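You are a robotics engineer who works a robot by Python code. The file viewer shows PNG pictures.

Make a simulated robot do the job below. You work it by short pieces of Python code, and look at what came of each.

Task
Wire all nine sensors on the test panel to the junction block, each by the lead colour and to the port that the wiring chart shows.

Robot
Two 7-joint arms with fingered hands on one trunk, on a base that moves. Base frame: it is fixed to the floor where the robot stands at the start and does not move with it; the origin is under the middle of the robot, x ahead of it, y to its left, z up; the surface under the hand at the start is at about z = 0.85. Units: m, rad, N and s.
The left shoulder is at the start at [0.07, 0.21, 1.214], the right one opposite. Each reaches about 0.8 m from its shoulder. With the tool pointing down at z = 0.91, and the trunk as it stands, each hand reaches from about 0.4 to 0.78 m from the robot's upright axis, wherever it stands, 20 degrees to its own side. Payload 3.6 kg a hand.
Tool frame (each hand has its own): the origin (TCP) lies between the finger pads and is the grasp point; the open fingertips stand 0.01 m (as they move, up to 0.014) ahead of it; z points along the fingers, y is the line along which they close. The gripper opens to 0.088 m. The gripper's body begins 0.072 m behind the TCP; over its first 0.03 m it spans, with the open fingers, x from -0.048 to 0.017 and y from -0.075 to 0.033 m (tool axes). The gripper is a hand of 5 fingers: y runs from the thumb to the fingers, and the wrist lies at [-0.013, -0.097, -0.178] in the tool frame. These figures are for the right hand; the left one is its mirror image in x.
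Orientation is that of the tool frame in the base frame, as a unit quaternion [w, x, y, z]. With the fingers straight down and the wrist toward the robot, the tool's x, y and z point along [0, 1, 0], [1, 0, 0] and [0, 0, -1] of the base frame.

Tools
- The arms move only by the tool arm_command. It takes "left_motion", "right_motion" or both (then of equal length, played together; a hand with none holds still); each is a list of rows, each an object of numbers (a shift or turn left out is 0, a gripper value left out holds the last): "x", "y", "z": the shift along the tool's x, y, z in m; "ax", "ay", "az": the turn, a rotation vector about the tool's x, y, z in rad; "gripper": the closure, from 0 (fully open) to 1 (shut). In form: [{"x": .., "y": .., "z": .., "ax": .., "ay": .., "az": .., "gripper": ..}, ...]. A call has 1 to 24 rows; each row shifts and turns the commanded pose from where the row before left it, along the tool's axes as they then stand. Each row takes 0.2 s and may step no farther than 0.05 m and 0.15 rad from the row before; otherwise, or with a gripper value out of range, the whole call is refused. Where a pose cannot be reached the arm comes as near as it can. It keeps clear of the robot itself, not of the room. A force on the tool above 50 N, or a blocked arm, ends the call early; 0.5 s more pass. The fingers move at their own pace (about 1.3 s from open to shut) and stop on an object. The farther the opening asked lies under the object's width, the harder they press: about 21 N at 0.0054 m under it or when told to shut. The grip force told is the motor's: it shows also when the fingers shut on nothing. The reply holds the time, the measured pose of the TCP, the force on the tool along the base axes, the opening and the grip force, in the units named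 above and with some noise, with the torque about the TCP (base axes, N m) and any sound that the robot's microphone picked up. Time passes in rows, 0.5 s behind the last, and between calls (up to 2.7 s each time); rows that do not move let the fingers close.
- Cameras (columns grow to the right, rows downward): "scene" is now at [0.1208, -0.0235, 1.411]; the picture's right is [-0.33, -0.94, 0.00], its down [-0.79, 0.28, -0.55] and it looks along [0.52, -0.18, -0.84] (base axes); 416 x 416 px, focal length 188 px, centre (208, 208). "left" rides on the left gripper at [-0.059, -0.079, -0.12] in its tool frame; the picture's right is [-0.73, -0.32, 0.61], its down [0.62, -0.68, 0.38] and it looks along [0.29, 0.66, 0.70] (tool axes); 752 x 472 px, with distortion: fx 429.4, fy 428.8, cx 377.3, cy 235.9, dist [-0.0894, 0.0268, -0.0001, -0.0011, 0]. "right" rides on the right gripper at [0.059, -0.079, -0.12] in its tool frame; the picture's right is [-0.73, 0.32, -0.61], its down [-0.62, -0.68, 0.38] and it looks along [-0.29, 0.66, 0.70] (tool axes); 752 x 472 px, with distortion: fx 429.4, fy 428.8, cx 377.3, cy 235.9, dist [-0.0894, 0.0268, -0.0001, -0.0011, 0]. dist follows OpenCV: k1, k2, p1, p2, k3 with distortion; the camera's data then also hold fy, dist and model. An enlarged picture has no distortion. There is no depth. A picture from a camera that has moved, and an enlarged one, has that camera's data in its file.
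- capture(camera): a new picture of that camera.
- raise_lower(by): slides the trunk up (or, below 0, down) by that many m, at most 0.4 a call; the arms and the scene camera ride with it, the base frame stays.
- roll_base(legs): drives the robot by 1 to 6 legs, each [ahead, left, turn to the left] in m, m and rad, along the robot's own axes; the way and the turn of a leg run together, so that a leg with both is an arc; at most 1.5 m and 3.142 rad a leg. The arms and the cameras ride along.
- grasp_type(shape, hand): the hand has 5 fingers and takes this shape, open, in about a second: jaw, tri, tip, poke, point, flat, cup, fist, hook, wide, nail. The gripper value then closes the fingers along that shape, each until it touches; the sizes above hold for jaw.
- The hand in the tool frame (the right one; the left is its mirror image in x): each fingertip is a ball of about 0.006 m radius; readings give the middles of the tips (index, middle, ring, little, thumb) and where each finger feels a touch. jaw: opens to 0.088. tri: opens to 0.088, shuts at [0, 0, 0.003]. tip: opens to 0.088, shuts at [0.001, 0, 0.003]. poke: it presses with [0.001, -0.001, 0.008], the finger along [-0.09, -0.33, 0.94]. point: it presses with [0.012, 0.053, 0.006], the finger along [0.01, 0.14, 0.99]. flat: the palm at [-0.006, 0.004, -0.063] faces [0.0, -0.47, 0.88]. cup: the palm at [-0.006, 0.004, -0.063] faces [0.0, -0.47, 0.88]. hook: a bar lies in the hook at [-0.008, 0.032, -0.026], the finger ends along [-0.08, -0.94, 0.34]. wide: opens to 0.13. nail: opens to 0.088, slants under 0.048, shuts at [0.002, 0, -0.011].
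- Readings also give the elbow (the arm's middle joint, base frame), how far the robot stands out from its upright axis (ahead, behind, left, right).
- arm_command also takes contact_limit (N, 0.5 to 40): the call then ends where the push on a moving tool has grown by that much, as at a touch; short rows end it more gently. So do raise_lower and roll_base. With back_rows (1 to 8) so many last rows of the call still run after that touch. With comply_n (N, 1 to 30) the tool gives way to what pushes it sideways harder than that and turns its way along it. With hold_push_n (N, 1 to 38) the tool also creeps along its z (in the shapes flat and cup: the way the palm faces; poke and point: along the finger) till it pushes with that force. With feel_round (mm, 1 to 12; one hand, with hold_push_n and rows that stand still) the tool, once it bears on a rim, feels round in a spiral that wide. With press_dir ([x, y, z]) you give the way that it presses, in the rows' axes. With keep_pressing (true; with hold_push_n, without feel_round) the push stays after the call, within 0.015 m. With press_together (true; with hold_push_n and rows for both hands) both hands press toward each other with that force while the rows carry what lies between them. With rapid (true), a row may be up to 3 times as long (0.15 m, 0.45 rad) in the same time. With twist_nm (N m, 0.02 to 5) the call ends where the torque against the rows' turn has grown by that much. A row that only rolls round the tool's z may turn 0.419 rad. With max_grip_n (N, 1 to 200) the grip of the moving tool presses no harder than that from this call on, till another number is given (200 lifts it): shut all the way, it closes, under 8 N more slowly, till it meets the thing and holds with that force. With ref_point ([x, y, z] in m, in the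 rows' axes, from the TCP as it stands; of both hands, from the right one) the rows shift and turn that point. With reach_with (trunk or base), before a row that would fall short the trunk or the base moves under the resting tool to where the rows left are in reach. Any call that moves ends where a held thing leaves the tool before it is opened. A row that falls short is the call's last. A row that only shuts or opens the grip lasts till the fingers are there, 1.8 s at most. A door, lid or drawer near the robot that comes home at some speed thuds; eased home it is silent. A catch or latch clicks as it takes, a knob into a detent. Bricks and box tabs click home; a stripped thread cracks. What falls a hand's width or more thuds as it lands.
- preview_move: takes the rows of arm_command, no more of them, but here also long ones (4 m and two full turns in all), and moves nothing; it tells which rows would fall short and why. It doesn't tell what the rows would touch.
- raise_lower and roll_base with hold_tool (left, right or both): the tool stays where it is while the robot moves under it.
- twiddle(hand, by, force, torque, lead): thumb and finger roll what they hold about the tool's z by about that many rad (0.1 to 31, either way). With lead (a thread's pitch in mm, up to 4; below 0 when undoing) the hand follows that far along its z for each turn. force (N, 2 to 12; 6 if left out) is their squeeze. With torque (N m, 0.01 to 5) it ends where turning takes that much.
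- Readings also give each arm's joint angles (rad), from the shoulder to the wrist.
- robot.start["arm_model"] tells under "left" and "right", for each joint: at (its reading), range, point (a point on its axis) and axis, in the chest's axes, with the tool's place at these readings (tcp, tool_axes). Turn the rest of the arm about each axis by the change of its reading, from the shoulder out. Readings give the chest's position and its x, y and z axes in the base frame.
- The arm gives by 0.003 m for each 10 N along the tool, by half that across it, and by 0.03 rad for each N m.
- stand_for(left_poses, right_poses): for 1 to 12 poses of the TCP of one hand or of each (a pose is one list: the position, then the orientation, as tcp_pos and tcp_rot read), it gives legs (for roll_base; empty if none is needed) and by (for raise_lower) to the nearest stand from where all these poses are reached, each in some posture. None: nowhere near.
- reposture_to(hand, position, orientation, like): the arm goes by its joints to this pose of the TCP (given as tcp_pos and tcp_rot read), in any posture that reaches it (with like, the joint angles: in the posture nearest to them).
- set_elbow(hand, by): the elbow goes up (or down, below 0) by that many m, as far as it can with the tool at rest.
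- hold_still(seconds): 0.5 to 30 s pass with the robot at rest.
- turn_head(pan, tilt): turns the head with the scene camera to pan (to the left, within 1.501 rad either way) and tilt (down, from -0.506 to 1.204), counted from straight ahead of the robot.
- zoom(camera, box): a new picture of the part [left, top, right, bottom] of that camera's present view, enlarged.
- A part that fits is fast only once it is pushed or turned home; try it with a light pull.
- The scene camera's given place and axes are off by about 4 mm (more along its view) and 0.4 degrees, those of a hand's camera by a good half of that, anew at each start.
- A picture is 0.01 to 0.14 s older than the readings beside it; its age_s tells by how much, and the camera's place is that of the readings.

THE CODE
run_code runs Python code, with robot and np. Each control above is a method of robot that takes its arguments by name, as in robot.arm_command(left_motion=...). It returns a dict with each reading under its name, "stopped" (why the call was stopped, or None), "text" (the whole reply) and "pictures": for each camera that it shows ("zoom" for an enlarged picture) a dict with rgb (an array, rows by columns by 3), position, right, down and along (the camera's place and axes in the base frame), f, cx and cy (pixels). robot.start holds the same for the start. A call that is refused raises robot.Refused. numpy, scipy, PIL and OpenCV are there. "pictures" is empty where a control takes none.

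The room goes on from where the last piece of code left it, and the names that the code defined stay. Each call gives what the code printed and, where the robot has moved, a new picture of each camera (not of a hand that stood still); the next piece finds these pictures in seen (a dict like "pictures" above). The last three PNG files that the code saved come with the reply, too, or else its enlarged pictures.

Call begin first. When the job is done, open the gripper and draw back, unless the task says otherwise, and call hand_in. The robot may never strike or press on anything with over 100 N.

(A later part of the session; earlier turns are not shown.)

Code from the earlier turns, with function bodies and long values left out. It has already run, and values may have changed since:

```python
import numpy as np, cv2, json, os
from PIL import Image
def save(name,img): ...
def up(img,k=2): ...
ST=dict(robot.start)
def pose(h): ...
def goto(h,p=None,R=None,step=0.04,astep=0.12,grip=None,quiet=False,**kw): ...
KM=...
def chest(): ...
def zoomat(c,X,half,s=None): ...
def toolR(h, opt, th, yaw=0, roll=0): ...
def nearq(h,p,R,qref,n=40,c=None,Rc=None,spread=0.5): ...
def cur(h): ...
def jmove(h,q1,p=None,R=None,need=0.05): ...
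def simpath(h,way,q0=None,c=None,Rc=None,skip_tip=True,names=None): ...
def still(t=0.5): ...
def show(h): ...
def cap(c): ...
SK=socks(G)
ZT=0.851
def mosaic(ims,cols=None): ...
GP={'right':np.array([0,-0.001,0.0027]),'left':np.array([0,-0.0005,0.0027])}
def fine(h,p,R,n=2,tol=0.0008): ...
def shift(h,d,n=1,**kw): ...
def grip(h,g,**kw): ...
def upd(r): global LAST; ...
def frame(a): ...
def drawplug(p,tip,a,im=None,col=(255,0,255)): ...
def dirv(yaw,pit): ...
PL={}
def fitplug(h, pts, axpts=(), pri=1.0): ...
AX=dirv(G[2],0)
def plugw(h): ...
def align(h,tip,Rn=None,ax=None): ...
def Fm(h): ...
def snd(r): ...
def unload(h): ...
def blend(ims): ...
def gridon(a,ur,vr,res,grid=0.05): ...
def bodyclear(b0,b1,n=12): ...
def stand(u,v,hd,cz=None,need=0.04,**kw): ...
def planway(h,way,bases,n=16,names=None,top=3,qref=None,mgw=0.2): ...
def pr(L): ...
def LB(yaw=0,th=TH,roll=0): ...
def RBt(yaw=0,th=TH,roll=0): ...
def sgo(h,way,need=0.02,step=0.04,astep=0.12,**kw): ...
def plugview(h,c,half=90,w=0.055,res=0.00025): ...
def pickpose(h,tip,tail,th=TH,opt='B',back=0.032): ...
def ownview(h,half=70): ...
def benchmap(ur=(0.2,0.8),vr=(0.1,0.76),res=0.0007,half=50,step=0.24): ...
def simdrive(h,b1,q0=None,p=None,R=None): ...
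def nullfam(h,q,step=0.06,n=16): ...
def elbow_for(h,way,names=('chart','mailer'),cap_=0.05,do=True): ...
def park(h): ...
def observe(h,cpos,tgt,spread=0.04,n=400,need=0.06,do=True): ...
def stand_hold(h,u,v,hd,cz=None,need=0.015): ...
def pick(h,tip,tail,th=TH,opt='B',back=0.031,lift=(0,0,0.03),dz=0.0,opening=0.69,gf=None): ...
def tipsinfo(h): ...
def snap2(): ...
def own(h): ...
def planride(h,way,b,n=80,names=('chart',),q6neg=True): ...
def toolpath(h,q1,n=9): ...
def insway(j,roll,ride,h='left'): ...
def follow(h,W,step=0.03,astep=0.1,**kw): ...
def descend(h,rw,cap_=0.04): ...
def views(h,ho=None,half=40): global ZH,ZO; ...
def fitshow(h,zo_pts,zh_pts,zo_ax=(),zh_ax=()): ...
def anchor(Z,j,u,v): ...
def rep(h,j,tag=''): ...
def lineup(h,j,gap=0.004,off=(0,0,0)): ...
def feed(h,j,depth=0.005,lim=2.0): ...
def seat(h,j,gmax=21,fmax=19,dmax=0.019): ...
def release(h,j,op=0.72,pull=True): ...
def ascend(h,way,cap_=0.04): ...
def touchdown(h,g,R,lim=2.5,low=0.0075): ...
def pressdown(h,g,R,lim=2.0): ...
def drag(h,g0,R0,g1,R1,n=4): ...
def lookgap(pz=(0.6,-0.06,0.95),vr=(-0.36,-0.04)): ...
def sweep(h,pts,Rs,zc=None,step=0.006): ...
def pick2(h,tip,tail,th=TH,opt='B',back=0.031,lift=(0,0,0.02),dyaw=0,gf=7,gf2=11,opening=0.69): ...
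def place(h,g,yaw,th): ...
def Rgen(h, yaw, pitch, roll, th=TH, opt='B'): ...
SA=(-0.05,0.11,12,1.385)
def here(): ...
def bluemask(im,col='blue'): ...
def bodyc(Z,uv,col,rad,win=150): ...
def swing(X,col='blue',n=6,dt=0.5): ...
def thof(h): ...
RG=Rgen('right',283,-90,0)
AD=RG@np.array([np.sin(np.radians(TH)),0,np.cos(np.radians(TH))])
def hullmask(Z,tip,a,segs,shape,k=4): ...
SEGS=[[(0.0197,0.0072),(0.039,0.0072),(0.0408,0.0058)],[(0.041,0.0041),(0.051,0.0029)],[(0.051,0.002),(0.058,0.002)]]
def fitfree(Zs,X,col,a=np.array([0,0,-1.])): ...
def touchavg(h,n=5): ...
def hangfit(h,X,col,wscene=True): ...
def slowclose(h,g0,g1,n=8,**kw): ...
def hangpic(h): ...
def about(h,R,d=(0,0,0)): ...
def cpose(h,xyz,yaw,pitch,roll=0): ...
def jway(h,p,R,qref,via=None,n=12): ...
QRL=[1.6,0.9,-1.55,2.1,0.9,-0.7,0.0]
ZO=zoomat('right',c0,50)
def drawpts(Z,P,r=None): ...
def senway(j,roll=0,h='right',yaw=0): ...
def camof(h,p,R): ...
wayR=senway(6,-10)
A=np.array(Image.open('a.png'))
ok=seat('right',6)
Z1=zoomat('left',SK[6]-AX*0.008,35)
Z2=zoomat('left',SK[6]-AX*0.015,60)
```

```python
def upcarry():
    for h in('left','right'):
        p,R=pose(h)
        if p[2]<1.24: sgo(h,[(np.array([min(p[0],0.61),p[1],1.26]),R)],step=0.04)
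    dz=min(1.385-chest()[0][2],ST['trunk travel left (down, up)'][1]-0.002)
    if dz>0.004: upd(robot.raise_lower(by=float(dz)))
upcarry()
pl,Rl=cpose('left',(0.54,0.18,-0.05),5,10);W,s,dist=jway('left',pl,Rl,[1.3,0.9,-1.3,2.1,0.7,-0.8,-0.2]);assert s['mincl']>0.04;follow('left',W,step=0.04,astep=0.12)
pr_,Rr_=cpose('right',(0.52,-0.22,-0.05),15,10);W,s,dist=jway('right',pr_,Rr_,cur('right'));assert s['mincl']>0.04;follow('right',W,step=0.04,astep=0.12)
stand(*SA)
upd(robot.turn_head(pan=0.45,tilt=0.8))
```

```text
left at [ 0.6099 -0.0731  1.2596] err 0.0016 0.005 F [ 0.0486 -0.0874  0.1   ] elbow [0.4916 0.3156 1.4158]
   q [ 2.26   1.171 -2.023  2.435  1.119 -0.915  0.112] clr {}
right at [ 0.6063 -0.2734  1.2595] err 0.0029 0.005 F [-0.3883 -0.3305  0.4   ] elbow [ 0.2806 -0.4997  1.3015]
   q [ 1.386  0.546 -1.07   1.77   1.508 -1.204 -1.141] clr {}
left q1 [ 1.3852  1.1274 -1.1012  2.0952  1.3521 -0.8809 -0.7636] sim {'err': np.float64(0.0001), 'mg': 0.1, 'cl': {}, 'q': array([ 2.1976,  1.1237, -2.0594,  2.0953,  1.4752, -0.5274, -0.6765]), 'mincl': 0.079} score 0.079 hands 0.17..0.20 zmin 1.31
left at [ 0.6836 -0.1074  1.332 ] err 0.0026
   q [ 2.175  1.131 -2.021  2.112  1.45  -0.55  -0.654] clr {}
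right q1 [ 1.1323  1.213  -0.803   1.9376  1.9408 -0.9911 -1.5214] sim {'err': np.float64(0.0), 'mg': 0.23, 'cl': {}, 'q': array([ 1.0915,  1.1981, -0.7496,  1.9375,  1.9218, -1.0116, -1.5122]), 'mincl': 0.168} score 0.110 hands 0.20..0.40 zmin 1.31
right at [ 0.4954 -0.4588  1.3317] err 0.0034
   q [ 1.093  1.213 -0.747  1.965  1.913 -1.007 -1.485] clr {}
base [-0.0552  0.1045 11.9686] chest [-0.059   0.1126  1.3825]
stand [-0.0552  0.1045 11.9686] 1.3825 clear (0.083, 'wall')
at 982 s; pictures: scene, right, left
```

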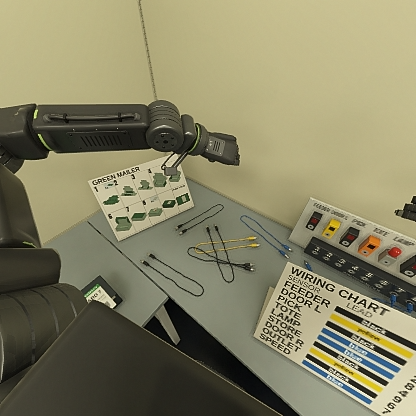

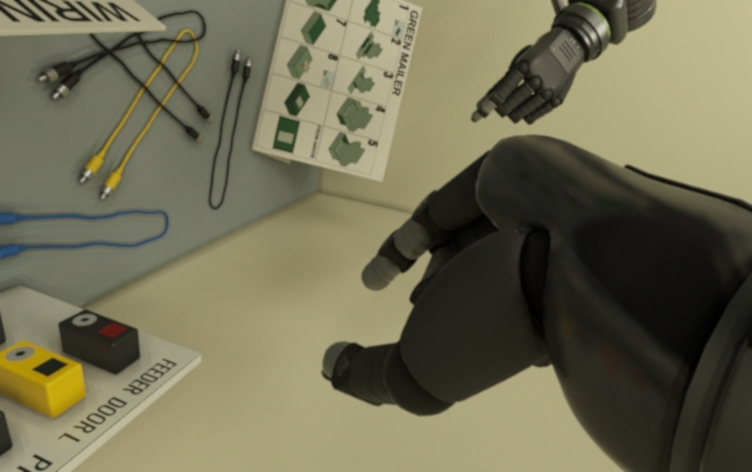

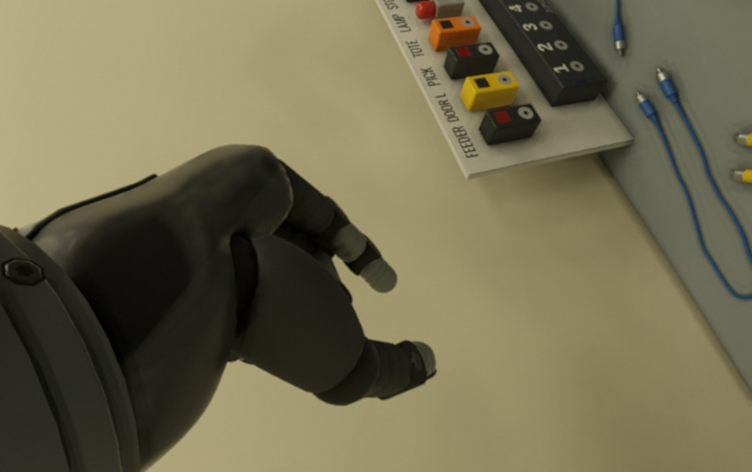

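```python
save('a.png',benchmap((0.18,0.78),(0.0,0.76)))
S=cap('scene');Z=zoomat('scene',[0.5,0.35,ZT],35,S);Zr=zoomat('right',[0.5,0.35,ZT],90)
save('b.png',mosaic([up(Z['rgb'],1),Zr['rgb']]))
```

```text
at 982 s; pictures: a.png, b.png
```

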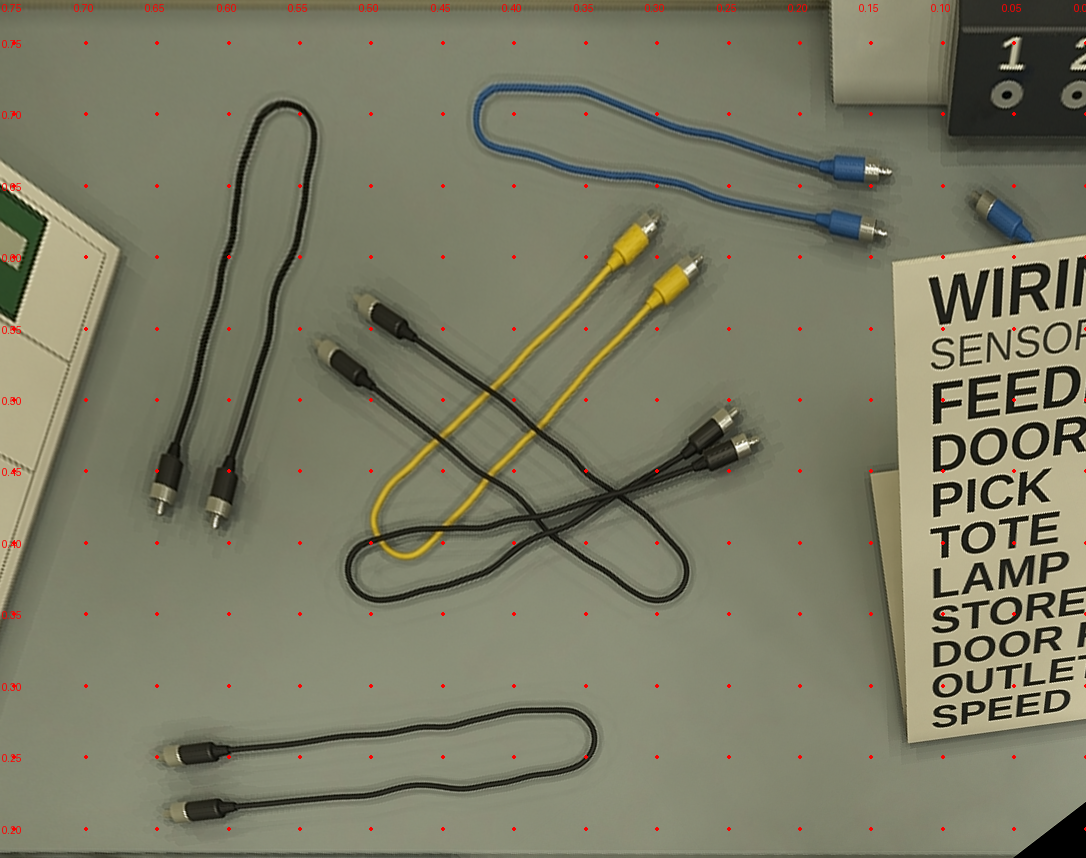

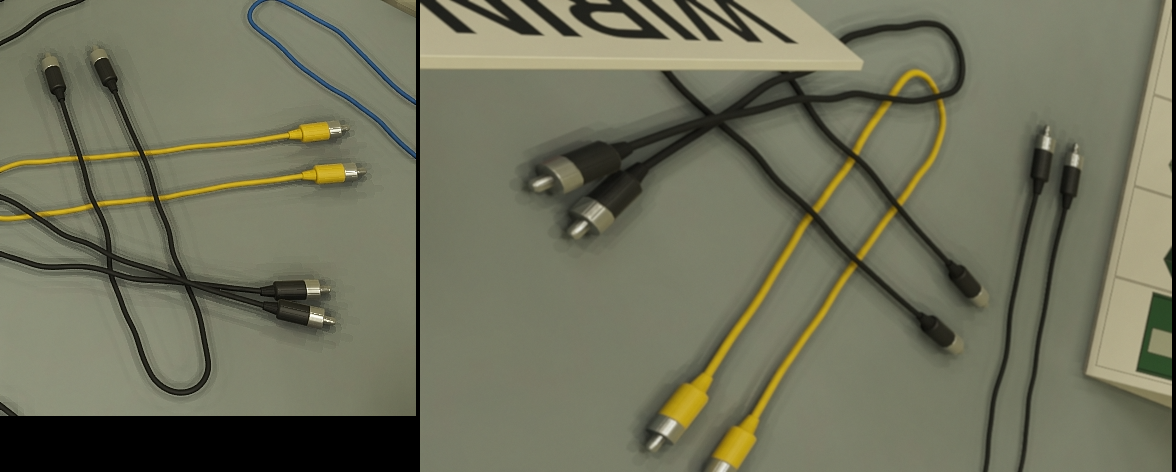

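```python
print([ (k,ST[k]) for k in ST if 'stand' in k or 'out' in k or 'trunk' in k])
for h in('left','right'): print(h,np.round(KM[h]['rng'].T,2))
PLUGS={'K3a':((0.475,0.266),-45),'K3b':((0.459,0.257),-66),'K2a':((0.556,0.49),52),'K2b':((0.524,0.518),52),'K1a':((0.45,0.642),168),'K1b':((0.44,0.604),168),
 'K4a':((0.253,0.618),95),'K4b':((0.214,0.615),95),'Ya':((0.607,0.32),-45),'Yb':((0.58,0.291),-47),'B2a':((0.662,0.167),-97),'B2b':((0.622,0.17),-100)}
bases=[(u,v,hd,cz) for u in(-0.1,-0.03,0.04,0.11) for v in(0.0,0.11) for hd in(-15,0,12,28,45) for cz in(1.2,1.3,1.385) if not(hd>30 and u>0.05)]
for k,(g,yaw) in PLUGS.items():
    for h in('left','right'):
        R=toolR(h,'B',40,yaw);p=np.r_[g,ZT+0.0068]-R@GP[h]
        L=planway(h,[(p,R),(p+[0,0,0.12],R)],bases,n=6,names=['chart','wall','mailer','mailer2','panel','sens','block'],top=2,mgw=0.1)
        print(k,h);pr(L)
```

```text
[('trunk travel left (down, up)', [-0.919, 0.021]), ('stands out', [0.557, 0.267, 0.548, 0.565]), ("right joints allow a turn about the tool's z of", [0.698, -2.967]), ("left joints allow a turn about the tool's z of", [3.491, -1.396]), ('right hand out of reach, approached as far as the arm can', 'row 10 (row 10: joint 7 at its end (1 is at the shoulder); short by 0.003 m and 0.0 rad)')]
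left [[-1.15 -0.4  -2.57  0.03 -2.86 -1.41 -3.  ]
 [ 2.97  2.57  2.57  2.51  2.86  1.41  3.  ]]
right [[-1.15 -0.4  -2.57  0.03 -2.86 -1.41 -3.  ]
 [ 2.97  2.57  2.57  2.51  2.86  1.41  3.  ]]
K3a left
(-0.1, 0.11, 0, 1.2) [ 1.4   0.64 -1.99  1.06 -0.35  1.02  0.36] -> [ 1.68  0.75 -2.02  1.28 -0.39  1.06  0.58] d 0.123 mg 0.35 jump 0.08
(0.04, 0.0, -15, 1.2) [ 0.58  1.61 -1.27  1.75 -0.48  0.92  0.19] -> [ 0.68  1.83 -1.11  1.93 -0.48  1.06  0.42] d 0.123 mg 0.36 jump 0.06
K3a right
(-0.1, 0.11, 12, 1.3) [ 1.26 -0.22 -2.33  0.9  -2.55  0.97 -2.02] -> [ 1.58 -0.1  -2.22  1.3  -2.41  1.13 -2.06] d 0.032 mg 0.18 jump 0.13
(-0.1, 0.11, 45, 1.385) [ 0.16  0.12 -0.24  1.24  2.41  0.93 -2.8 ] -> [ 0.17  0.28 -0.34  1.69  2.67  1.31 -2.98] d 0.039 mg 0.02 jump 0.14
K3b left
(0.11, 0.11, -15, 1.385) [-0.01  0.92 -0.7   1.49 -1.23  1.06  0.22] -> [-0.09  1.23 -0.58  1.92 -1.12  1.    0.46] d 0.117 mg 0.35 jump 0.12
(0.11, 0.11, 12, 1.3) [ 1.01  0.68 -1.73  1.49 -0.94  1.04  0.35] -> [ 1.22  0.83 -1.69  1.8  -0.92  1.09  0.6 ] d 0.117 mg 0.32 jump 0.1
K3b right
(-0.1, 0.11, 45, 1.385) [ 1.21  0.22 -2.51  1.09 -2.29  1.21 -1.43] -> [ 1.56  0.38 -2.51  1.57 -2.24  1.38 -1.43] d 0.062 mg 0.04 jump 0.15
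(-0.1, 0.11, 12, 1.3) [ 1.13 -0.35 -2.2   0.6   0.7  -1.19  1.1 ] -> [ 1.51 -0.21 -2.16  1.11  0.89 -1.39  1.17] d 0.062 mg 0.02 jump 0.19
K2a left
(-0.1, 0.0, -15, 1.2) [ 0.16  1.23 -0.36  1.23  1.11 -0.38 -0.71] -> [ 0.08  1.52 -0.27  1.43  1.25 -0.5  -0.58] d 0.196 mg 0.92 jump 0.07
(-0.03, 0.0, 0, 1.3) [ 0.3   0.56  0.02  1.08  0.86 -0.59 -1.37] -> [ 0.28  0.67  0.1   1.44  0.74 -0.9  -1.1 ] d 0.196 mg 0.51 jump 0.12
K2a right
(-0.03, 0.11, 45, 1.2) [ 1.57 -0.21  2.48  0.94  2.    1.11  0.08] -> [ 1.85 -0.3   2.44  1.18  1.93  1.23  0.18] d 0.067 mg 0.08 jump 0.08
(0.04, 0.11, 45, 1.2) [ 1.62  0.45 -2.38  1.3  -2.57 -0.23 -2.95] -> [ 1.99  0.45 -2.55  1.49 -2.61 -0.27 -2.69] d 0.02 mg 0.02 jump 0.11
K2b left
(0.11, 0.11, 28, 1.3) [ 0.7   0.75 -1.32  1.58  0.16 -0.48  0.03] -> [ 0.93  0.91 -1.34  1.9   0.44 -0.71 -0.05] d 0.178 mg 0.61 jump 0.09
(-0.1, 0.0, -15, 1.2) [ 0.05  1.42 -0.52  1.27  1.29 -0.18 -0.66] -> [ 0.    1.79 -0.54  1.47  1.57 -0.18 -0.6 ] d 0.178 mg 0.77 jump 0.15
K2b right
(0.11, 0.11, 28, 1.3) [ 1.23 -0.17 -2.29  0.74  0.27  0.26  0.41] -> [ 1.61 -0.07 -2.31  1.2   0.35  0.13  0.55] d 0.029 mg 0.23 jump 0.16
(0.04, 0.11, 45, 1.3) [ 1.26  0.31 -2.16  0.96 -2.8  -0.24 -2.9 ] -> [ 1.64  0.4  -2.32  1.35 -2.75 -0.13 -2.74] d 0.039 mg 0.06 jump 0.13
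K1a left
(0.11, 0.0, -15, 1.385) [ 0.49  0.52  1.56  0.49 -1.65 -0.89  0.76] -> [ 0.72  0.3   1.63  1.2  -1.51 -0.9   0.12] d 0.044 mg 0.45 jump 0.28
(0.04, 0.11, -15, 1.385) [ 0.72  0.24  1.7   0.7  -2.   -0.94  0.84] -> [ 0.98  0.05  1.74  1.3  -1.94 -0.85  0.37] d 0.043 mg 0.45 jump 0.21
K1a right
K1b left
(0.11, 0.0, -15, 1.3) [ 1.22  0.42  2.35  1.27  0.26  0.35 -2.33] -> [ 1.61  0.4   2.19  1.61  0.17  0.28 -2.5 ] d 0.078 mg 0.22 jump 0.1
(0.11, 0.11, 0, 1.385) [ 1.12 -0.06  2.36  1.09  0.03  0.6  -1.86] -> [ 1.48 -0.16  2.36  1.56 -0.    0.45 -2.  ] d 0.078 mg 0.2 jump 0.15
K1b right
K4a left
(-0.1, 0.0, 0, 1.3) [ 1.12  1.43 -2.17  1.58 -0.19 -0.75  1.5 ] -> [ 1.31  1.77 -1.96  1.9   0.17 -0.77  0.89] d 0.154 mg 0.4 jump 0.16
(-0.1, 0.0, 0, 1.2) [ 0.03  1.75 -0.92  1.86  0.02 -0.75  1.28] -> [ 0.08  2.12 -0.88  2.04  0.27 -0.63  1.26] d 0.153 mg 0.44 jump 0.09
K4a right
(-0.03, 0.11, 45, 1.2) [ 1.5  -0.21 -2.52  0.72  0.38  0.81  0.35] -> [ 1.83 -0.14 -2.47  1.01  0.42  0.79  0.46] d 0.087 mg 0.05 jump 0.11
(0.04, 0.11, 45, 1.2) [ 0.77 -0.24 -0.71  0.92  1.14 -1.21 -2.09] -> [ 0.89 -0.23 -0.68  1.16  1.14 -1.39 -1.81] d 0.006 mg 0.03 jump 0.09
K4b left
(-0.1, 0.0, -15, 1.3) [ 0.17  1.65 -1.65  1.67 -0.45 -0.89  2.09] -> [ 0.18  2.04 -1.6   1.98 -0.43 -0.79  2.04] d 0.167 mg 0.52 jump 0.1
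(-0.1, 0.0, 0, 1.2) [ 0.2   1.81 -1.18  1.94 -0.11 -0.76  1.42] -> [ 0.22  2.18 -1.07  2.13  0.14 -0.62  1.35] d 0.167 mg 0.38 jump 0.09
K4b right
(-0.03, 0.11, 45, 1.2) [ 1.49 -0.16 -2.32  0.88  0.14  0.66  0.45] -> [ 1.81 -0.09 -2.29  1.13  0.18  0.65  0.61] d 0.079 mg 0.24 jump 0.09
(-0.1, 0.11, 45, 1.2) [ 1.04 -0.11 -1.    0.59 -1.45  1.15  0.79] -> [ 1.17  0.01 -1.    0.93 -1.46  1.24  1.13] d 0.067 mg 0.18 jump 0.13
Ya left
(0.04, 0.11, -15, 1.3) [ 1.19  0.94 -2.12  0.96 -0.05  1.04 -0.05] -> [ 1.6   1.18 -2.23  1.35 -0.28  1.    0.25] d 0.125 mg 0.34 jump 0.13
(0.11, 0.11, -15, 1.2) [ 0.61  1.38 -1.1   1.63  2.43 -0.96 -2.67] -> [ 0.76  1.55 -0.99  1.82  2.43 -1.08 -2.41] d 0.125 mg 0.33 jump 0.06
Ya right
(-0.1, 0.11, 45, 1.3) [ 0.69 -0.19  0.64  0.84 -1.09 -0.59 -0.22] -> [ 0.74 -0.32  0.63  1.26 -0.89 -0.86 -0.63] d 0.057 mg 0.08 jump 0.15
(0.04, 0.11, 45, 1.385) [ 1.17  0.22 -2.44  1.05  0.56 -1.07  1.54] -> [ 1.51  0.39 -2.42  1.53  0.63 -1.26  1.5 ] d 0.046 mg 0.13 jump 0.15
Yb left
(0.04, 0.11, 0, 1.2) [ 1.48  0.75 -2.12  1.23 -0.29  0.98  0.28] -> [ 1.78  0.85 -2.16  1.42 -0.34  1.05  0.51] d 0.147 mg 0.37 jump 0.08
(0.11, 0.11, -15, 1.2) [ 1.48  1.39 -2.12  1.77 -0.52  0.78  0.35] -> [ 1.75  1.57 -2.    1.95 -0.73  1.    0.77] d 0.147 mg 0.41 jump 0.12
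Yb right
(-0.1, 0.11, 45, 1.3) [ 0.59 -0.31  0.72  1.11 -1.02 -0.59 -0.41] -> [ 0.63 -0.38  0.61  1.46 -0.86 -0.91 -0.69] d 0.065 mg 0.02 jump 0.11
(-0.1, 0.11, 45, 1.385) [ 0.66 -0.13  0.71  0.57 -1.55 -0.44  0.3 ] -> [ 0.63 -0.38  0.78  1.24 -0.98 -0.64 -0.57] d 0.049 mg 0.02 jump 0.38
B2a left
B2a right
(-0.03, 0.11, 45, 1.3) [ 1.31 -0.05  2.49  0.74  2.75 -0.78  1.14] -> [ 1.68 -0.17  2.49  1.19  2.73 -0.66  1.05] d 0.016 mg 0.07 jump 0.16
(-0.03, 0.11, 45, 1.2) [ 1.61 -0.18  2.45  1.14  2.8  -0.66  1.04] -> [ 1.93 -0.22  2.48  1.35  2.79 -0.69  0.88] d 0.016 mg 0.06 jump 0.08
B2b left
B2b right
(-0.03, 0.11, 45, 1.3) [ 1.38 -0.15  2.51  0.95  2.73 -0.74  1.26] -> [ 1.73 -0.25  2.53  1.34  2.72 -0.66  1.15] d 0.041 mg 0.03 jump 0.13
(-0.03, 0.11, 45, 1.2) [ 1.67 -0.25  2.52  1.29  2.74 -0.66  1.16] -> [ 1.99 -0.29  2.55  1.49  2.74 -0.7   1.  ] d 0.041 mg 0.02 jump 0.08
at 982 s; pictures: none, as the robot has not moved
```

```python
stand(0.0,0.11,5,1.30)
R=LB(-48);p=np.array([0.478,0.255,0.93])
L=planway('left',[(p-[0,0,0.07],R),(p,R)],[here()]*3,n=20,names=['chart','wall','mailer','mailer2'],top=3,qref=[1.3,0.7,-1.8,1.3,-0.4,0.9,0.3],mgw=0.1);pr(L)
grip('left',0.4)
jmove('left',L[0]['qe'],p,R);show('left')
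save('a.png',plugview('left',[0.475,0.255,ZT+0.007],w=0.05))
```

```text
base [-0.0023  0.1098  5.0931] chest [-0.0025  0.1118  1.3827]
stand [-0.0021  0.1097  5.0931] 1.3021 clear (0.152, 'chart')
(np.float64(-0.0021266288767097757), np.float64(0.10971480050394636), np.float64(5.093068384018511), np.float64(1.3021)) [ 1.09  0.62 -1.8   1.16 -0.61  0.9   0.31] -> [ 1.25  0.73 -1.83  1.39 -0.64  0.88  0.48] d 0.131 mg 0.51 jump 0.09
(np.float64(-0.0021266288767097757), np.float64(0.10971480050394636), np.float64(5.093068384018511), np.float64(1.3021)) [ 1.05  0.62 -1.71  1.16 -0.7   0.93  0.35] -> [ 1.19  0.74 -1.73  1.39 -0.73  0.91  0.52] d 0.131 mg 0.49 jump 0.09
(np.float64(-0.0021266288767097757), np.float64(0.10971480050394636), np.float64(5.093068384018511), np.float64(1.3021)) [ 1.    0.63 -1.62  1.16 -0.78  0.95  0.39] -> [ 1.13  0.74 -1.64  1.39 -0.81  0.94  0.57] d 0.131 mg 0.46 jump 0.09
left at [0.4784 0.2545 0.9296] q [1.25, 0.744, -1.817, 1.435, -0.672, 0.864, 0.503]
   q [ 1.25   0.744 -1.817  1.435 -0.672  0.864  0.503] clr {}
at 991 s; pictures: scene, right, left, a.png
```

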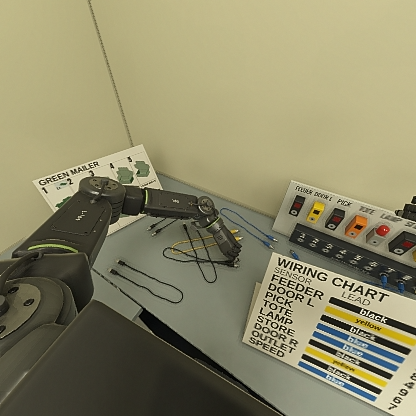

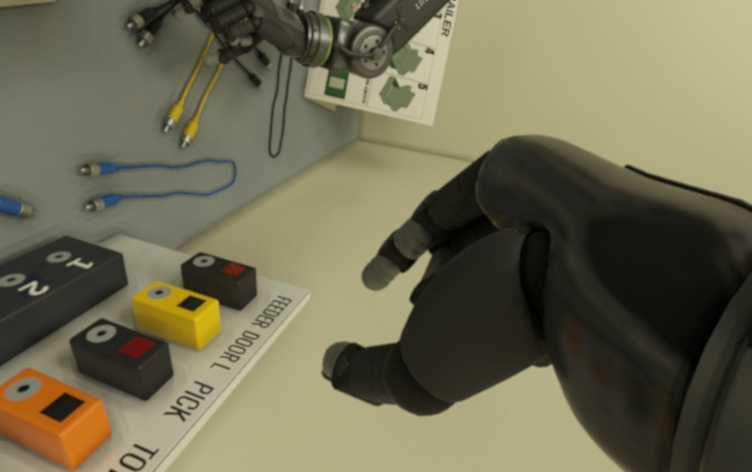

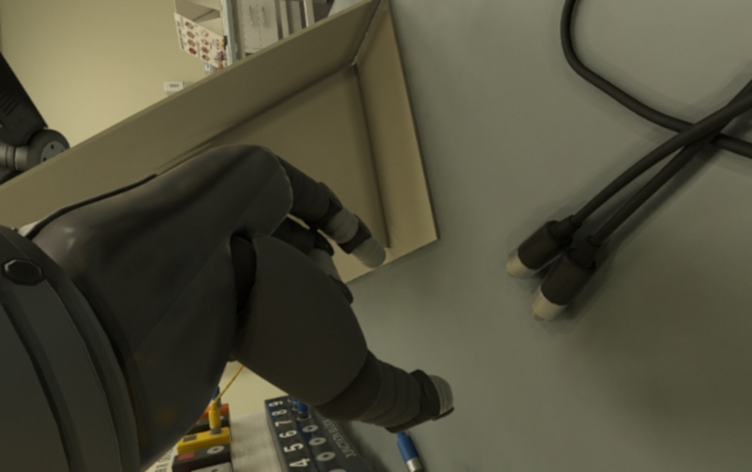

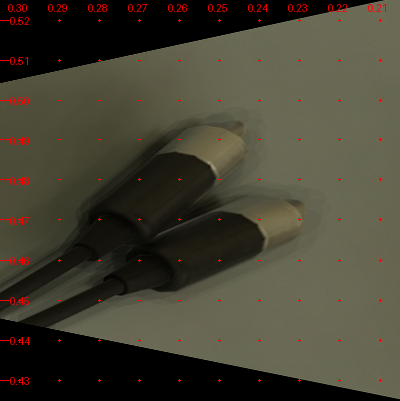

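```python
def sweep1(h,pts,R,fi=0,zc=None,step=0.005):
    off=R@np.array(ST[h+'_fingertips'])[fi];zc=zc or ZT+0.0095
    W=[(np.r_[g,zc]-off,R) for g in pts]
    s=simpath(h,[(W[0][0]+[0,0,0.03],R)]+W,names=['chart','sens','block','panel','wall','mailer']);print(s)
    assert s['mincl']>0.01 and s['err']<0.003
    goto(h,W[0][0]+[0,0,0.03],R,step=0.02,quiet=True);fine(h,W[0][0]+[0,0,0.018],R,2,0.001)
    shift(h,W[0][0]-pose(h)[0],n=8,contact_limit=2.5);still();tipsinfo(h)
    follow(h,W[1:],step=step,astep=0.04);still();tipsinfo(h)
    shift(h,[0,0,0.04],n=4)
Rs_=toolR('left','B',20,-52)
sweep1('left',[(0.484,0.2365),(0.466,0.239),(0.449,0.249)],Rs_)
sgo('left',[(np.array([0.478,0.255,0.93]),LB(-48))]);still(1)
save('a.png',plugview('left',[0.468,0.255,ZT+0.007],w=0.05))
```

```text
{'err': np.float64(0.0001), 'mg': 0.23, 'cl': {}, 'q': array([ 1.2603,  0.4927, -1.9695,  1.0954, -0.7355,  1.0736,  0.652 ]), 'mincl': 0.134}
w 0.0534 gf 0.0 idx [0.4854 0.2374 0.8595] th [0.5372 0.2769 0.8609] touch [None, None] F [-0.  -0.   0.4]
left at [0.4729 0.2691 0.8661] err 0.0019
   q [ 1.258  0.506 -1.958  1.122 -0.757  1.063  0.665] clr {'bench': (0.01, 16)}
w 0.0536 gf 0.1 idx [0.448  0.2486 0.862 ] th [0.4997 0.2881 0.8636] touch [None, None] F [0.2 0.2 0.3]
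left at [0.477  0.2552 0.9328] err 0.0030 0.006 F [0.835  0.3503 0.3   ] elbow [0.2606 0.5393 1.2146]
   q [ 1.241  0.749 -1.796  1.442 -0.695  0.866  0.525] clr {}
at 1002 s; pictures: scene, a.png
```

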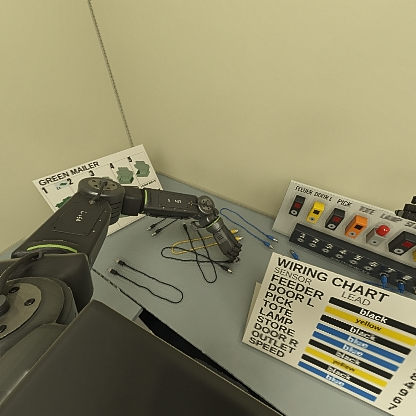

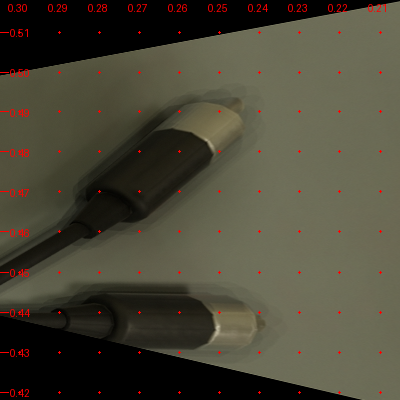

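```python
ok=pick2('left',(0.4935,0.244),(0.4605,0.284));show('left')
save('a.png',drawplug(own('left'),*plugw('left')))
```

```text
elbow: now d 0.128 mg 0.46 ok True; best dz 0.000 d 0.128 mg 0.46 ok True
STOPPED: stopped in row 10 (left hand): the force on the tool changed by as much as was asked; the commanded pose now lies on the row's line, as far along as the tool got
w 0.0278 gf 0.0 idx [0.4571 0.2514 0.8573] th [0.4879 0.2774 0.8589] touch [None, None] F [ 0.3 -0.3 -0.2]
w 0.0082 gf 2.6 idx [0.4665 0.2584 0.8564] th [0.4825 0.2733 0.8588] touch [array([0.4675, 0.2603, 0.8553]), array([0.4797, 0.2697, 0.8582])] F [-0.1  0.   0.6]
w 0.0065 gf 4.8 idx [0.4633 0.2613 0.8829] th [0.4811 0.2746 0.8844] touch [array([0.4676, 0.2632, 0.8827]), array([0.4774, 0.2721, 0.8845])] F [-0.2  0.2  0.2]
HELD
   q [ 1.126  0.7   -1.759  1.285 -0.682  0.941  0.363] clr {'bench': (0.03, 16)}
at 1014 s; pictures: scene, left, a.png
```

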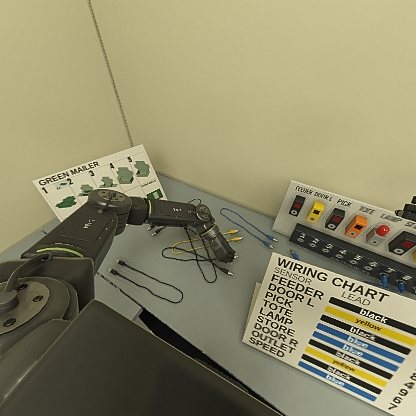

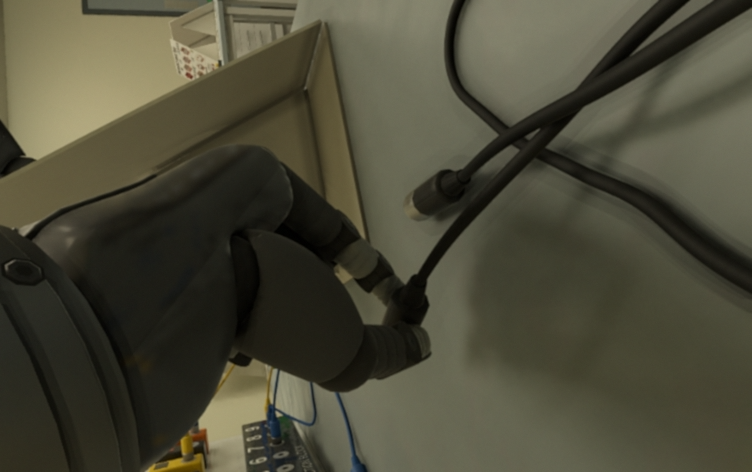

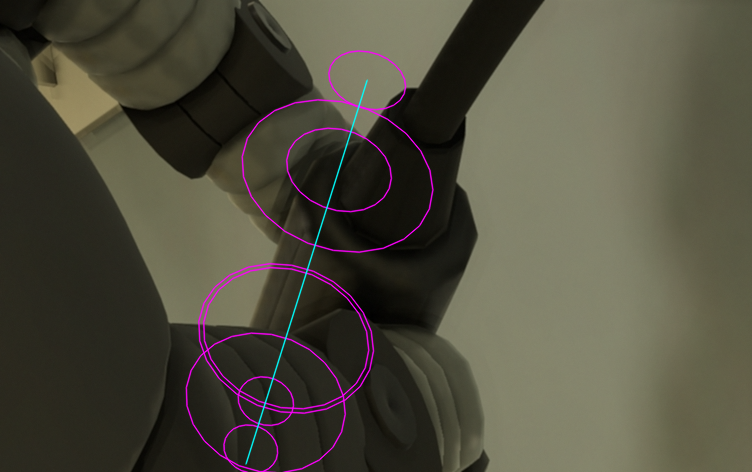

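```python
upd(robot.arm_command(left_motion=[{'gripper':1.0},{},{}],max_grip_n=16));tipsinfo('left')
p,R=pose('left');follow('left',[(p+[-0.005,0.02,0.08],R)],step=0.012);tipsinfo('left')
for tgt in [(np.array([0.47,0.33,1.2]),Rgen('left',0,25,0)),(np.array([0.47,0.33,1.2]),Rgen('left',10,25,0))]:
    W,s,dist=jway('left',*tgt,[1.4,0.9,-1.5,2.0,0.5,-0.8,0.1])
    print(np.round([w[0] for w in W],3)[::3], [round(float(np.degrees(np.arcsin((w[1]@PL['left'][1])[2])))) for w in W])
```

```text
w 0.0070 gf 7.4 idx [0.4637 0.2601 0.8829] th [0.4799 0.2733 0.8845] touch [array([0.4678, 0.2635, 0.883 ]), array([0.4772, 0.2719, 0.8836])] F [ 0.   0.2 -0.2]
left at [0.4662 0.2878 0.9642] err 0.0025
   q [ 1.279  0.859 -1.756  1.51  -0.716  0.979  0.52 ] clr {}
w 0.0070 gf 7.1 idx [0.4597 0.2801 0.9606] th [0.477  0.2948 0.9629] touch [array([0.4628, 0.2829, 0.9606]), array([0.4732, 0.2924, 0.9609])] F [ 0.   0.2 -0.2]
left q1 [ 1.5827  1.3901 -1.6392  2.3509  1.0239 -0.3482 -0.7547] sim {'err': np.float64(0.0002), 'mg': 0.03, 'cl': {}, 'q': array([ 2.395 ,  1.2739, -2.5356,  2.3512,  0.492 , -0.1862, -0.1226]), 'mincl': 0.107} score 0.106 hands 0.35..0.42 zmin 1.00
[[0.48  0.272 1.004]
 [0.519 0.263 1.113]
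 [0.533 0.291 1.186]
 [0.509 0.321 1.208]] [10, 18, 25, 30, 34, 36, 37, 36, 35, 32, 29, 25]
left q1 [ 1.4892  1.3451 -1.5426  2.4353  0.5846 -0.5708 -0.2726] sim {'err': np.float64(0.0001), 'mg': 0.08, 'cl': {}, 'q': array([ 2.3498,  1.2207, -2.4878,  2.4355,  0.2165, -0.4607,  0.2443]), 'mincl': 0.101} score 0.101 hands 0.34..0.42 zmin 1.00
[[0.481 0.271 1.   ]
 [0.518 0.255 1.101]
 [0.529 0.276 1.175]
 [0.506 0.31  1.203]] [9, 16, 22, 27, 31, 33, 34, 33, 32, 30, 28, 25]
at 1017 s; pictures: scene, left
```

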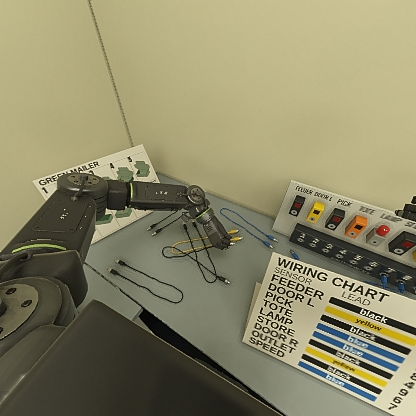

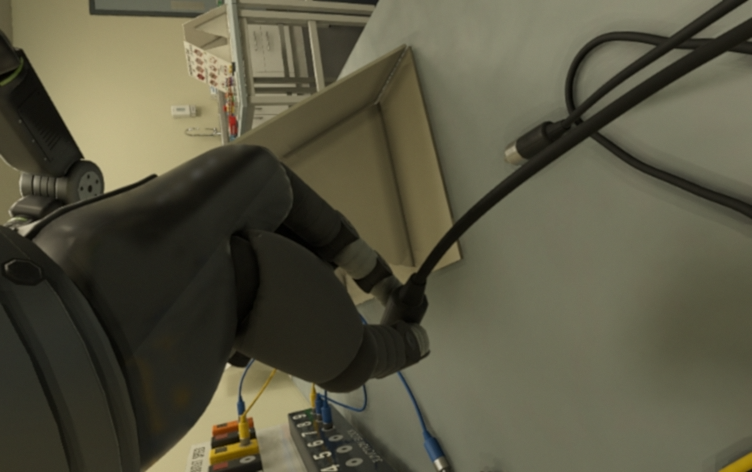

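```python
stand(*SA);tipsinfo('left');show('left')
HANG=(np.array([0.44,0.375,1.655]),Rgen('left',0,72,0))
print(nearq('left',*HANG,np.array(QRL)))
for tgt in [(np.array([0.5,0.35,1.2]),Rgen('left',15,20,0)),(np.array([0.49,0.36,1.25]),Rgen('left',10,30,0))]:
    W,s,dist=jway('left',*tgt,[1.3,0.9,-1.4,1.9,0.3,-0.7,0.1])
    print(np.round([w[0] for w in W],3)[::3], [round(float(np.degrees(np.arcsin((w[1]@PL['left'][1])[2])))) for w in W])
    print('then',simpath('left',W+[HANG]))
```

```text
base [-0.0503  0.1114 12.0259] chest [-0.0437  0.112   1.3856]
stand [-0.0503  0.1114 12.0259] 1.3856 clear (0.11, 'bench')
w 0.0084 gf 7.4 idx [0.3914 0.3354 1.0465] th [0.4068 0.3499 1.0466] touch [array([0.3939, 0.3379, 1.0466]), array([0.4021, 0.3463, 1.0465])] F [ 0.   0.2 -0.2]
   q [ 1.286  0.853 -1.766  1.504 -0.705  0.977  0.513] clr {}
(array([ 2.4046,  1.1111, -1.8627,  1.9279,  0.5352,  0.0501, -0.2523]), np.float64(1.2564500294677128))
left q1 [ 1.3803  0.9569 -1.6221  1.9995  0.4766 -0.4625 -0.2205] sim {'err': np.float64(0.0001), 'mg': 0.33, 'cl': {}, 'q': array([ 1.8668,  0.8421, -2.2315,  1.9999, -0.0718, -0.3895,  0.5952]), 'mincl': 0.127} score 0.127 hands 0.33..0.42 zmin 1.07
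[[0.418 0.324 1.074]
 [0.473 0.3   1.143]
 [0.507 0.31  1.191]
 [0.514 0.334 1.206]] [8, 14, 19, 23, 26, 28, 29, 29, 27, 25, 23, 20]
then {'err': np.float64(0.0001), 'mg': 0.33, 'cl': {}, 'q': array([ 2.3394,  1.1185, -1.7814,  1.9278, -0.1728,  0.0443,  0.4366]), 'mincl': 0.137}
left q1 [ 1.4531  1.0629 -1.6443  2.0752  0.347  -0.3386 -0.2053] sim {'err': np.float64(0.0002), 'mg': 0.4, 'cl': {}, 'q': array([ 1.8792,  0.9856, -2.1607,  2.0755, -0.2467, -0.3256,  0.5587]), 'mincl': 0.135} score 0.135 hands 0.33..0.42 zmin 1.08
[[0.415 0.327 1.075]
 [0.463 0.308 1.15 ]
 [0.493 0.317 1.21 ]
 [0.499 0.342 1.243]] [7, 14, 19, 24, 27, 30, 32, 33, 33, 33, 32, 30]
then {'err': np.float64(0.0002), 'mg': 0.34, 'cl': {}, 'q': array([ 2.3348,  1.1189, -1.7758,  1.9278, -0.2191,  0.0447,  0.4816]), 'mincl': 0.148}
at 1021 s; pictures: scene, right, left
```

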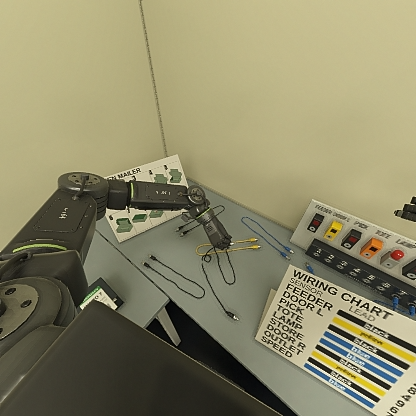

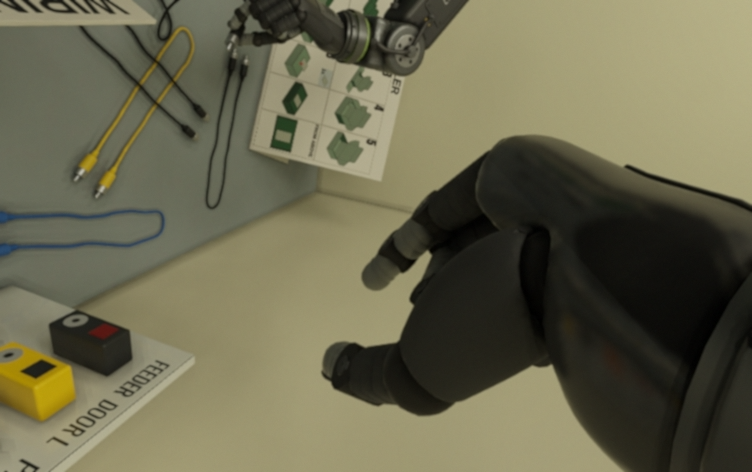

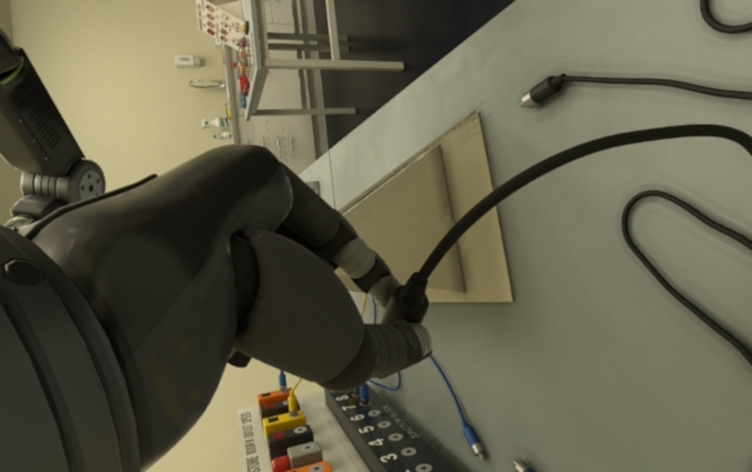

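```python
follow('left',W,step=0.02,astep=0.07);tipsinfo('left')
follow('left',[(np.array([0.45,0.37,1.39]),Rgen('left',5,50,0))],step=0.012,astep=0.05);tipsinfo('left');still(1)
upd(robot.turn_head(pan=0.35,tilt=0.6))
```

```text
left at [0.4894 0.3603 1.2517] err 0.0018
   q [ 1.89   0.984 -2.166  2.082 -0.241 -0.332  0.557] clr {}
w 0.0080 gf 7.7 idx [0.493  0.3528 1.2494] th [0.4892 0.3724 1.2513] touch [array([0.4918, 0.3563, 1.2494]), array([0.4904, 0.369 , 1.2498])] F [ 0.   0.2 -0.2]
left at [0.4486 0.3706 1.3871] err 0.0033
   q [ 1.997  1.234 -1.993  2.251 -0.353 -0.239  0.459] clr {}
w 0.0080 gf 7.5 idx [0.4522 0.3628 1.3857] th [0.4492 0.382  1.3859] touch [array([0.4519, 0.3659, 1.3864]), array([0.4511, 0.3791, 1.3859])] F [ 0.   0.2 -0.2]
at 1033 s; pictures: scene, left
```

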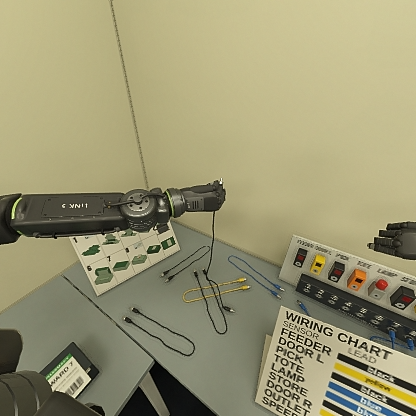

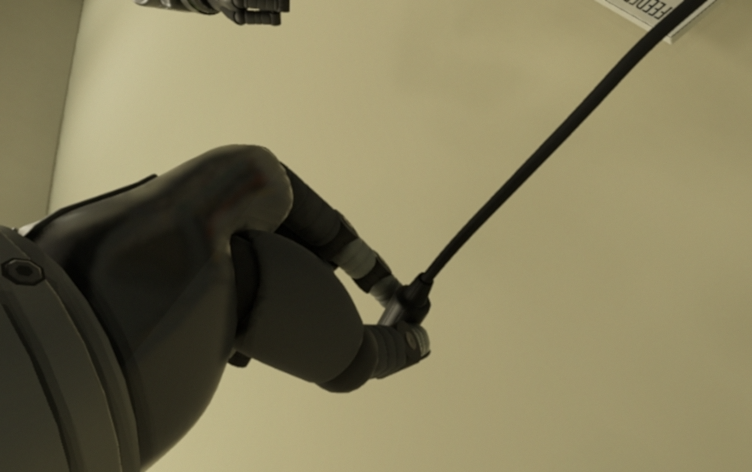

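```python
follow('left',[(np.array([0.445,0.372,1.46]),Rgen('left',3,58,0))],step=0.004,astep=0.03)
HANG=(np.array([0.44,0.375,1.655]),Rgen('left',0,70,0))
follow('left',[HANG],step=0.012,astep=0.04);tipsinfo('left')
X0=np.array([0.435,0.375,1.095]);pg=X0-RG@GP['right']
L=planway('right',[(pg,RG),(pg-AD*0.06,RG)],[here()]*3,n=30,names=['chart','wall','panel','sens','block'],top=3,qref=cur('right'),mgw=0.1);pr(L);print(cur('right'))
print(SEGS)
```

```text
left at [0.4462 0.3725 1.4599] err 0.0013
   q [ 2.114  1.244 -1.943  2.22  -0.396 -0.164  0.518] clr {}
left at [0.4405 0.3734 1.6545] err 0.0018
   q [ 2.436  1.096 -1.874  1.918 -0.215  0.056  0.543] clr {}
w 0.0080 gf 7.2 idx [0.4437 0.3654 1.6542] th [0.4424 0.3848 1.654 ] touch [array([0.444 , 0.3685, 1.6543]), array([0.444 , 0.3823, 1.6544])] F [-0.1 -0.1 -0. ]
(np.float64(-0.050323172660619406), np.float64(0.11138607764603928), np.float64(12.02585770510147), np.float64(1.3839)) [ 0.64  0.12 -0.95  1.56  0.39 -0.82  1.34] -> [ 0.62  0.29 -0.92  1.68  0.5  -0.81  1.3 ] d 0.023 mg 0.52 jump 0.09
(np.float64(-0.050323172660619406), np.float64(0.11138607764603928), np.float64(12.02585770510147), np.float64(1.3839)) [ 0.74  0.18 -1.08  1.56  0.39 -0.78  1.49] -> [ 0.72  0.35 -1.06  1.68  0.5  -0.75  1.45] d 0.023 mg 0.58 jump 0.09
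(np.float64(-0.050323172660619406), np.float64(0.11138607764603928), np.float64(12.02585770510147), np.float64(1.3839)) [ 1.09  0.27 -1.54  1.56  0.35 -0.64  2.03] -> [ 1.1   0.45 -1.56  1.68  0.38 -0.58  2.01] d 0.023 mg 0.67 jump 0.09
[ 1.082  1.206 -0.73   1.965  1.906 -1.016 -1.48 ]
[[(0.0197, 0.0072), (0.039, 0.0072), (0.0408, 0.0058)], [(0.041, 0.0041), (0.051, 0.0029)], [(0.051, 0.002), (0.058, 0.002)]]
at 1041 s; pictures: scene, left
```

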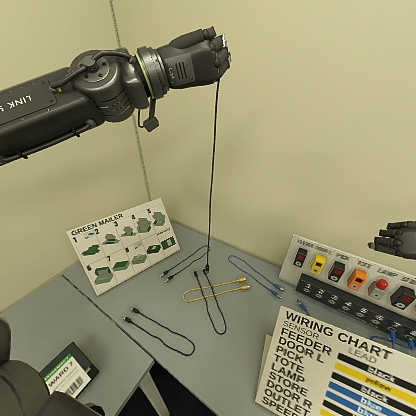

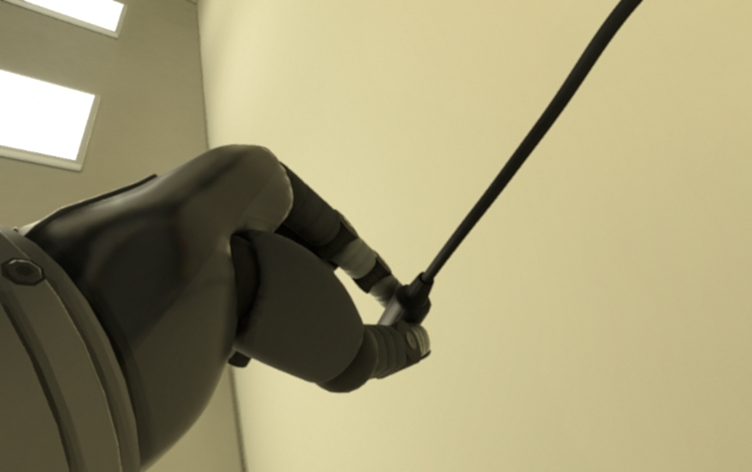

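```python
grip('right',0.5)
pw=pg-AD*0.06
q,_=nearq('right',pw+[0,0,0.1],RG,np.array([0.9,0.45,-1.1,1.75,0.5,-0.8,1.5]));print(q)
jmove('right',q,pw+[0,0,0.1],RG,need=0.05)
QWAIT=cur('right')
sgo('right',[(pw,RG)],need=0.015,step=0.02);still(8)
S=cap('scene');Zs=zoomat('scene',X0,35,S);Zr=zoomat('right',X0,90)
save('a.png',mosaic([drawplug(Zs,X0+[0,0,-0.031],np.array([0,0,-1.])),drawplug(Zr,X0+[0,0,-0.031],np.array([0,0,-1.]))]))
```

```text
[ 0.9362  0.4003 -1.0781  1.8495  0.6163 -0.949   1.5792]
right at [0.4495 0.3138 1.1963] q [0.915, 0.398, -1.056, 1.866, 0.607, -0.967, 1.566]
right at [0.4505 0.3164 1.0972] err 0.0018 0.003 F [-0.4468 -0.0198 -0.2   ] elbow [ 0.2877 -0.1223  1.179 ]
   q [ 0.754  0.38  -1.119  1.705  0.469 -0.737  1.525] clr {'chart': (0.024, 30)}
at 1056 s; pictures: scene, right, a.png
```

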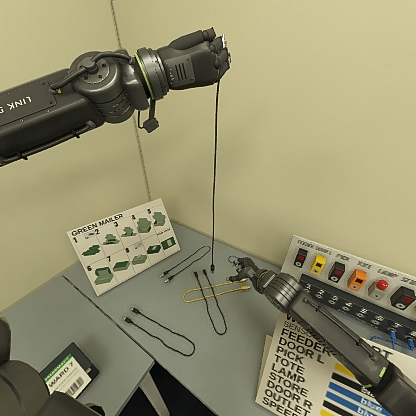

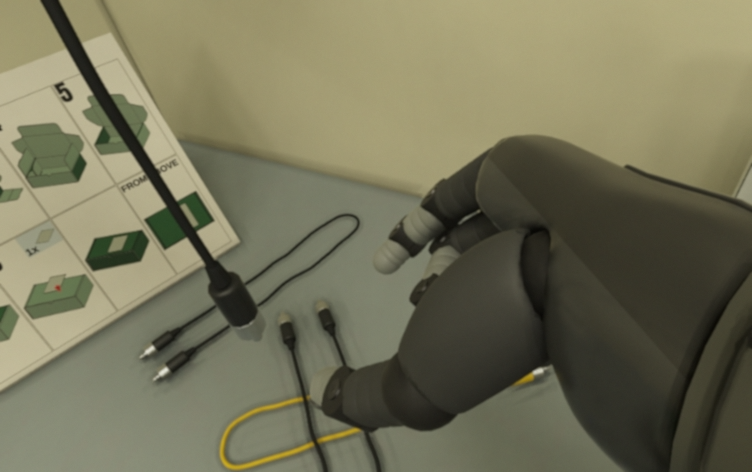

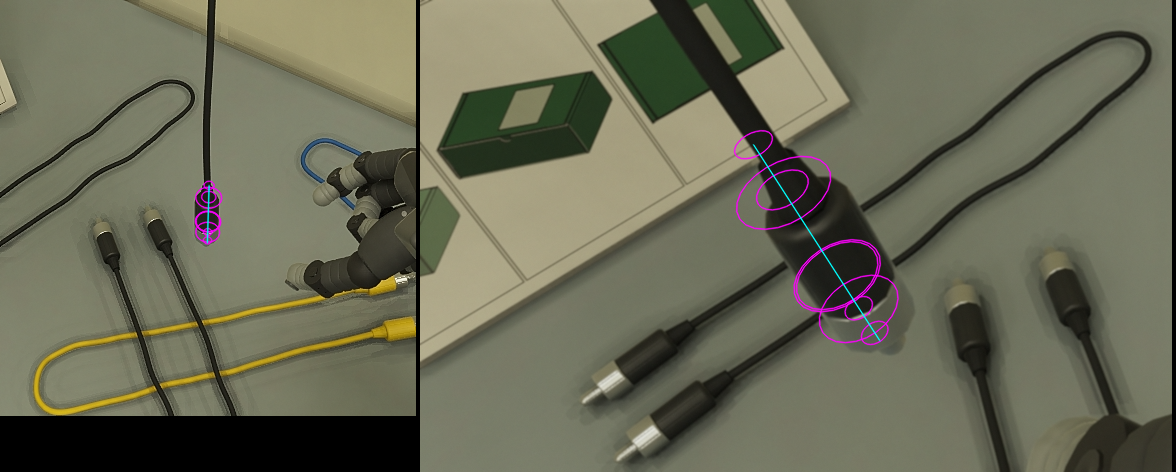

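```python
import io,contextlib
def hangloc(h,X,col,n=5,dt=0.5,half=80):
    P=[]
    for i in range(n):
        Zs=[zoomat('scene',X,30),zoomat(h,X,half)]
        with contextlib.redirect_stdout(io.StringIO()): Xn=fitfree(Zs,X,col)
        P.append(Xn);X=Xn
        if i<n-1: still(dt)
    P=np.array(P);print('mean',P.mean(0),'range mm',np.round(np.ptp(P,axis=0)*1000,1))
    save('a.png',mosaic([drawplug(Z,Xn+[0,0,-0.030],np.array([0,0,-1.])) for Z in Zs]));return P.mean(0)
X1=hangloc('right',X0+[0,0,-0.005],'black',6)
```

```text
mean [0.4377 0.3777 1.0868] range mm [0.1 0.1 0.1]
at 1059 s; pictures: scene, a.png
```

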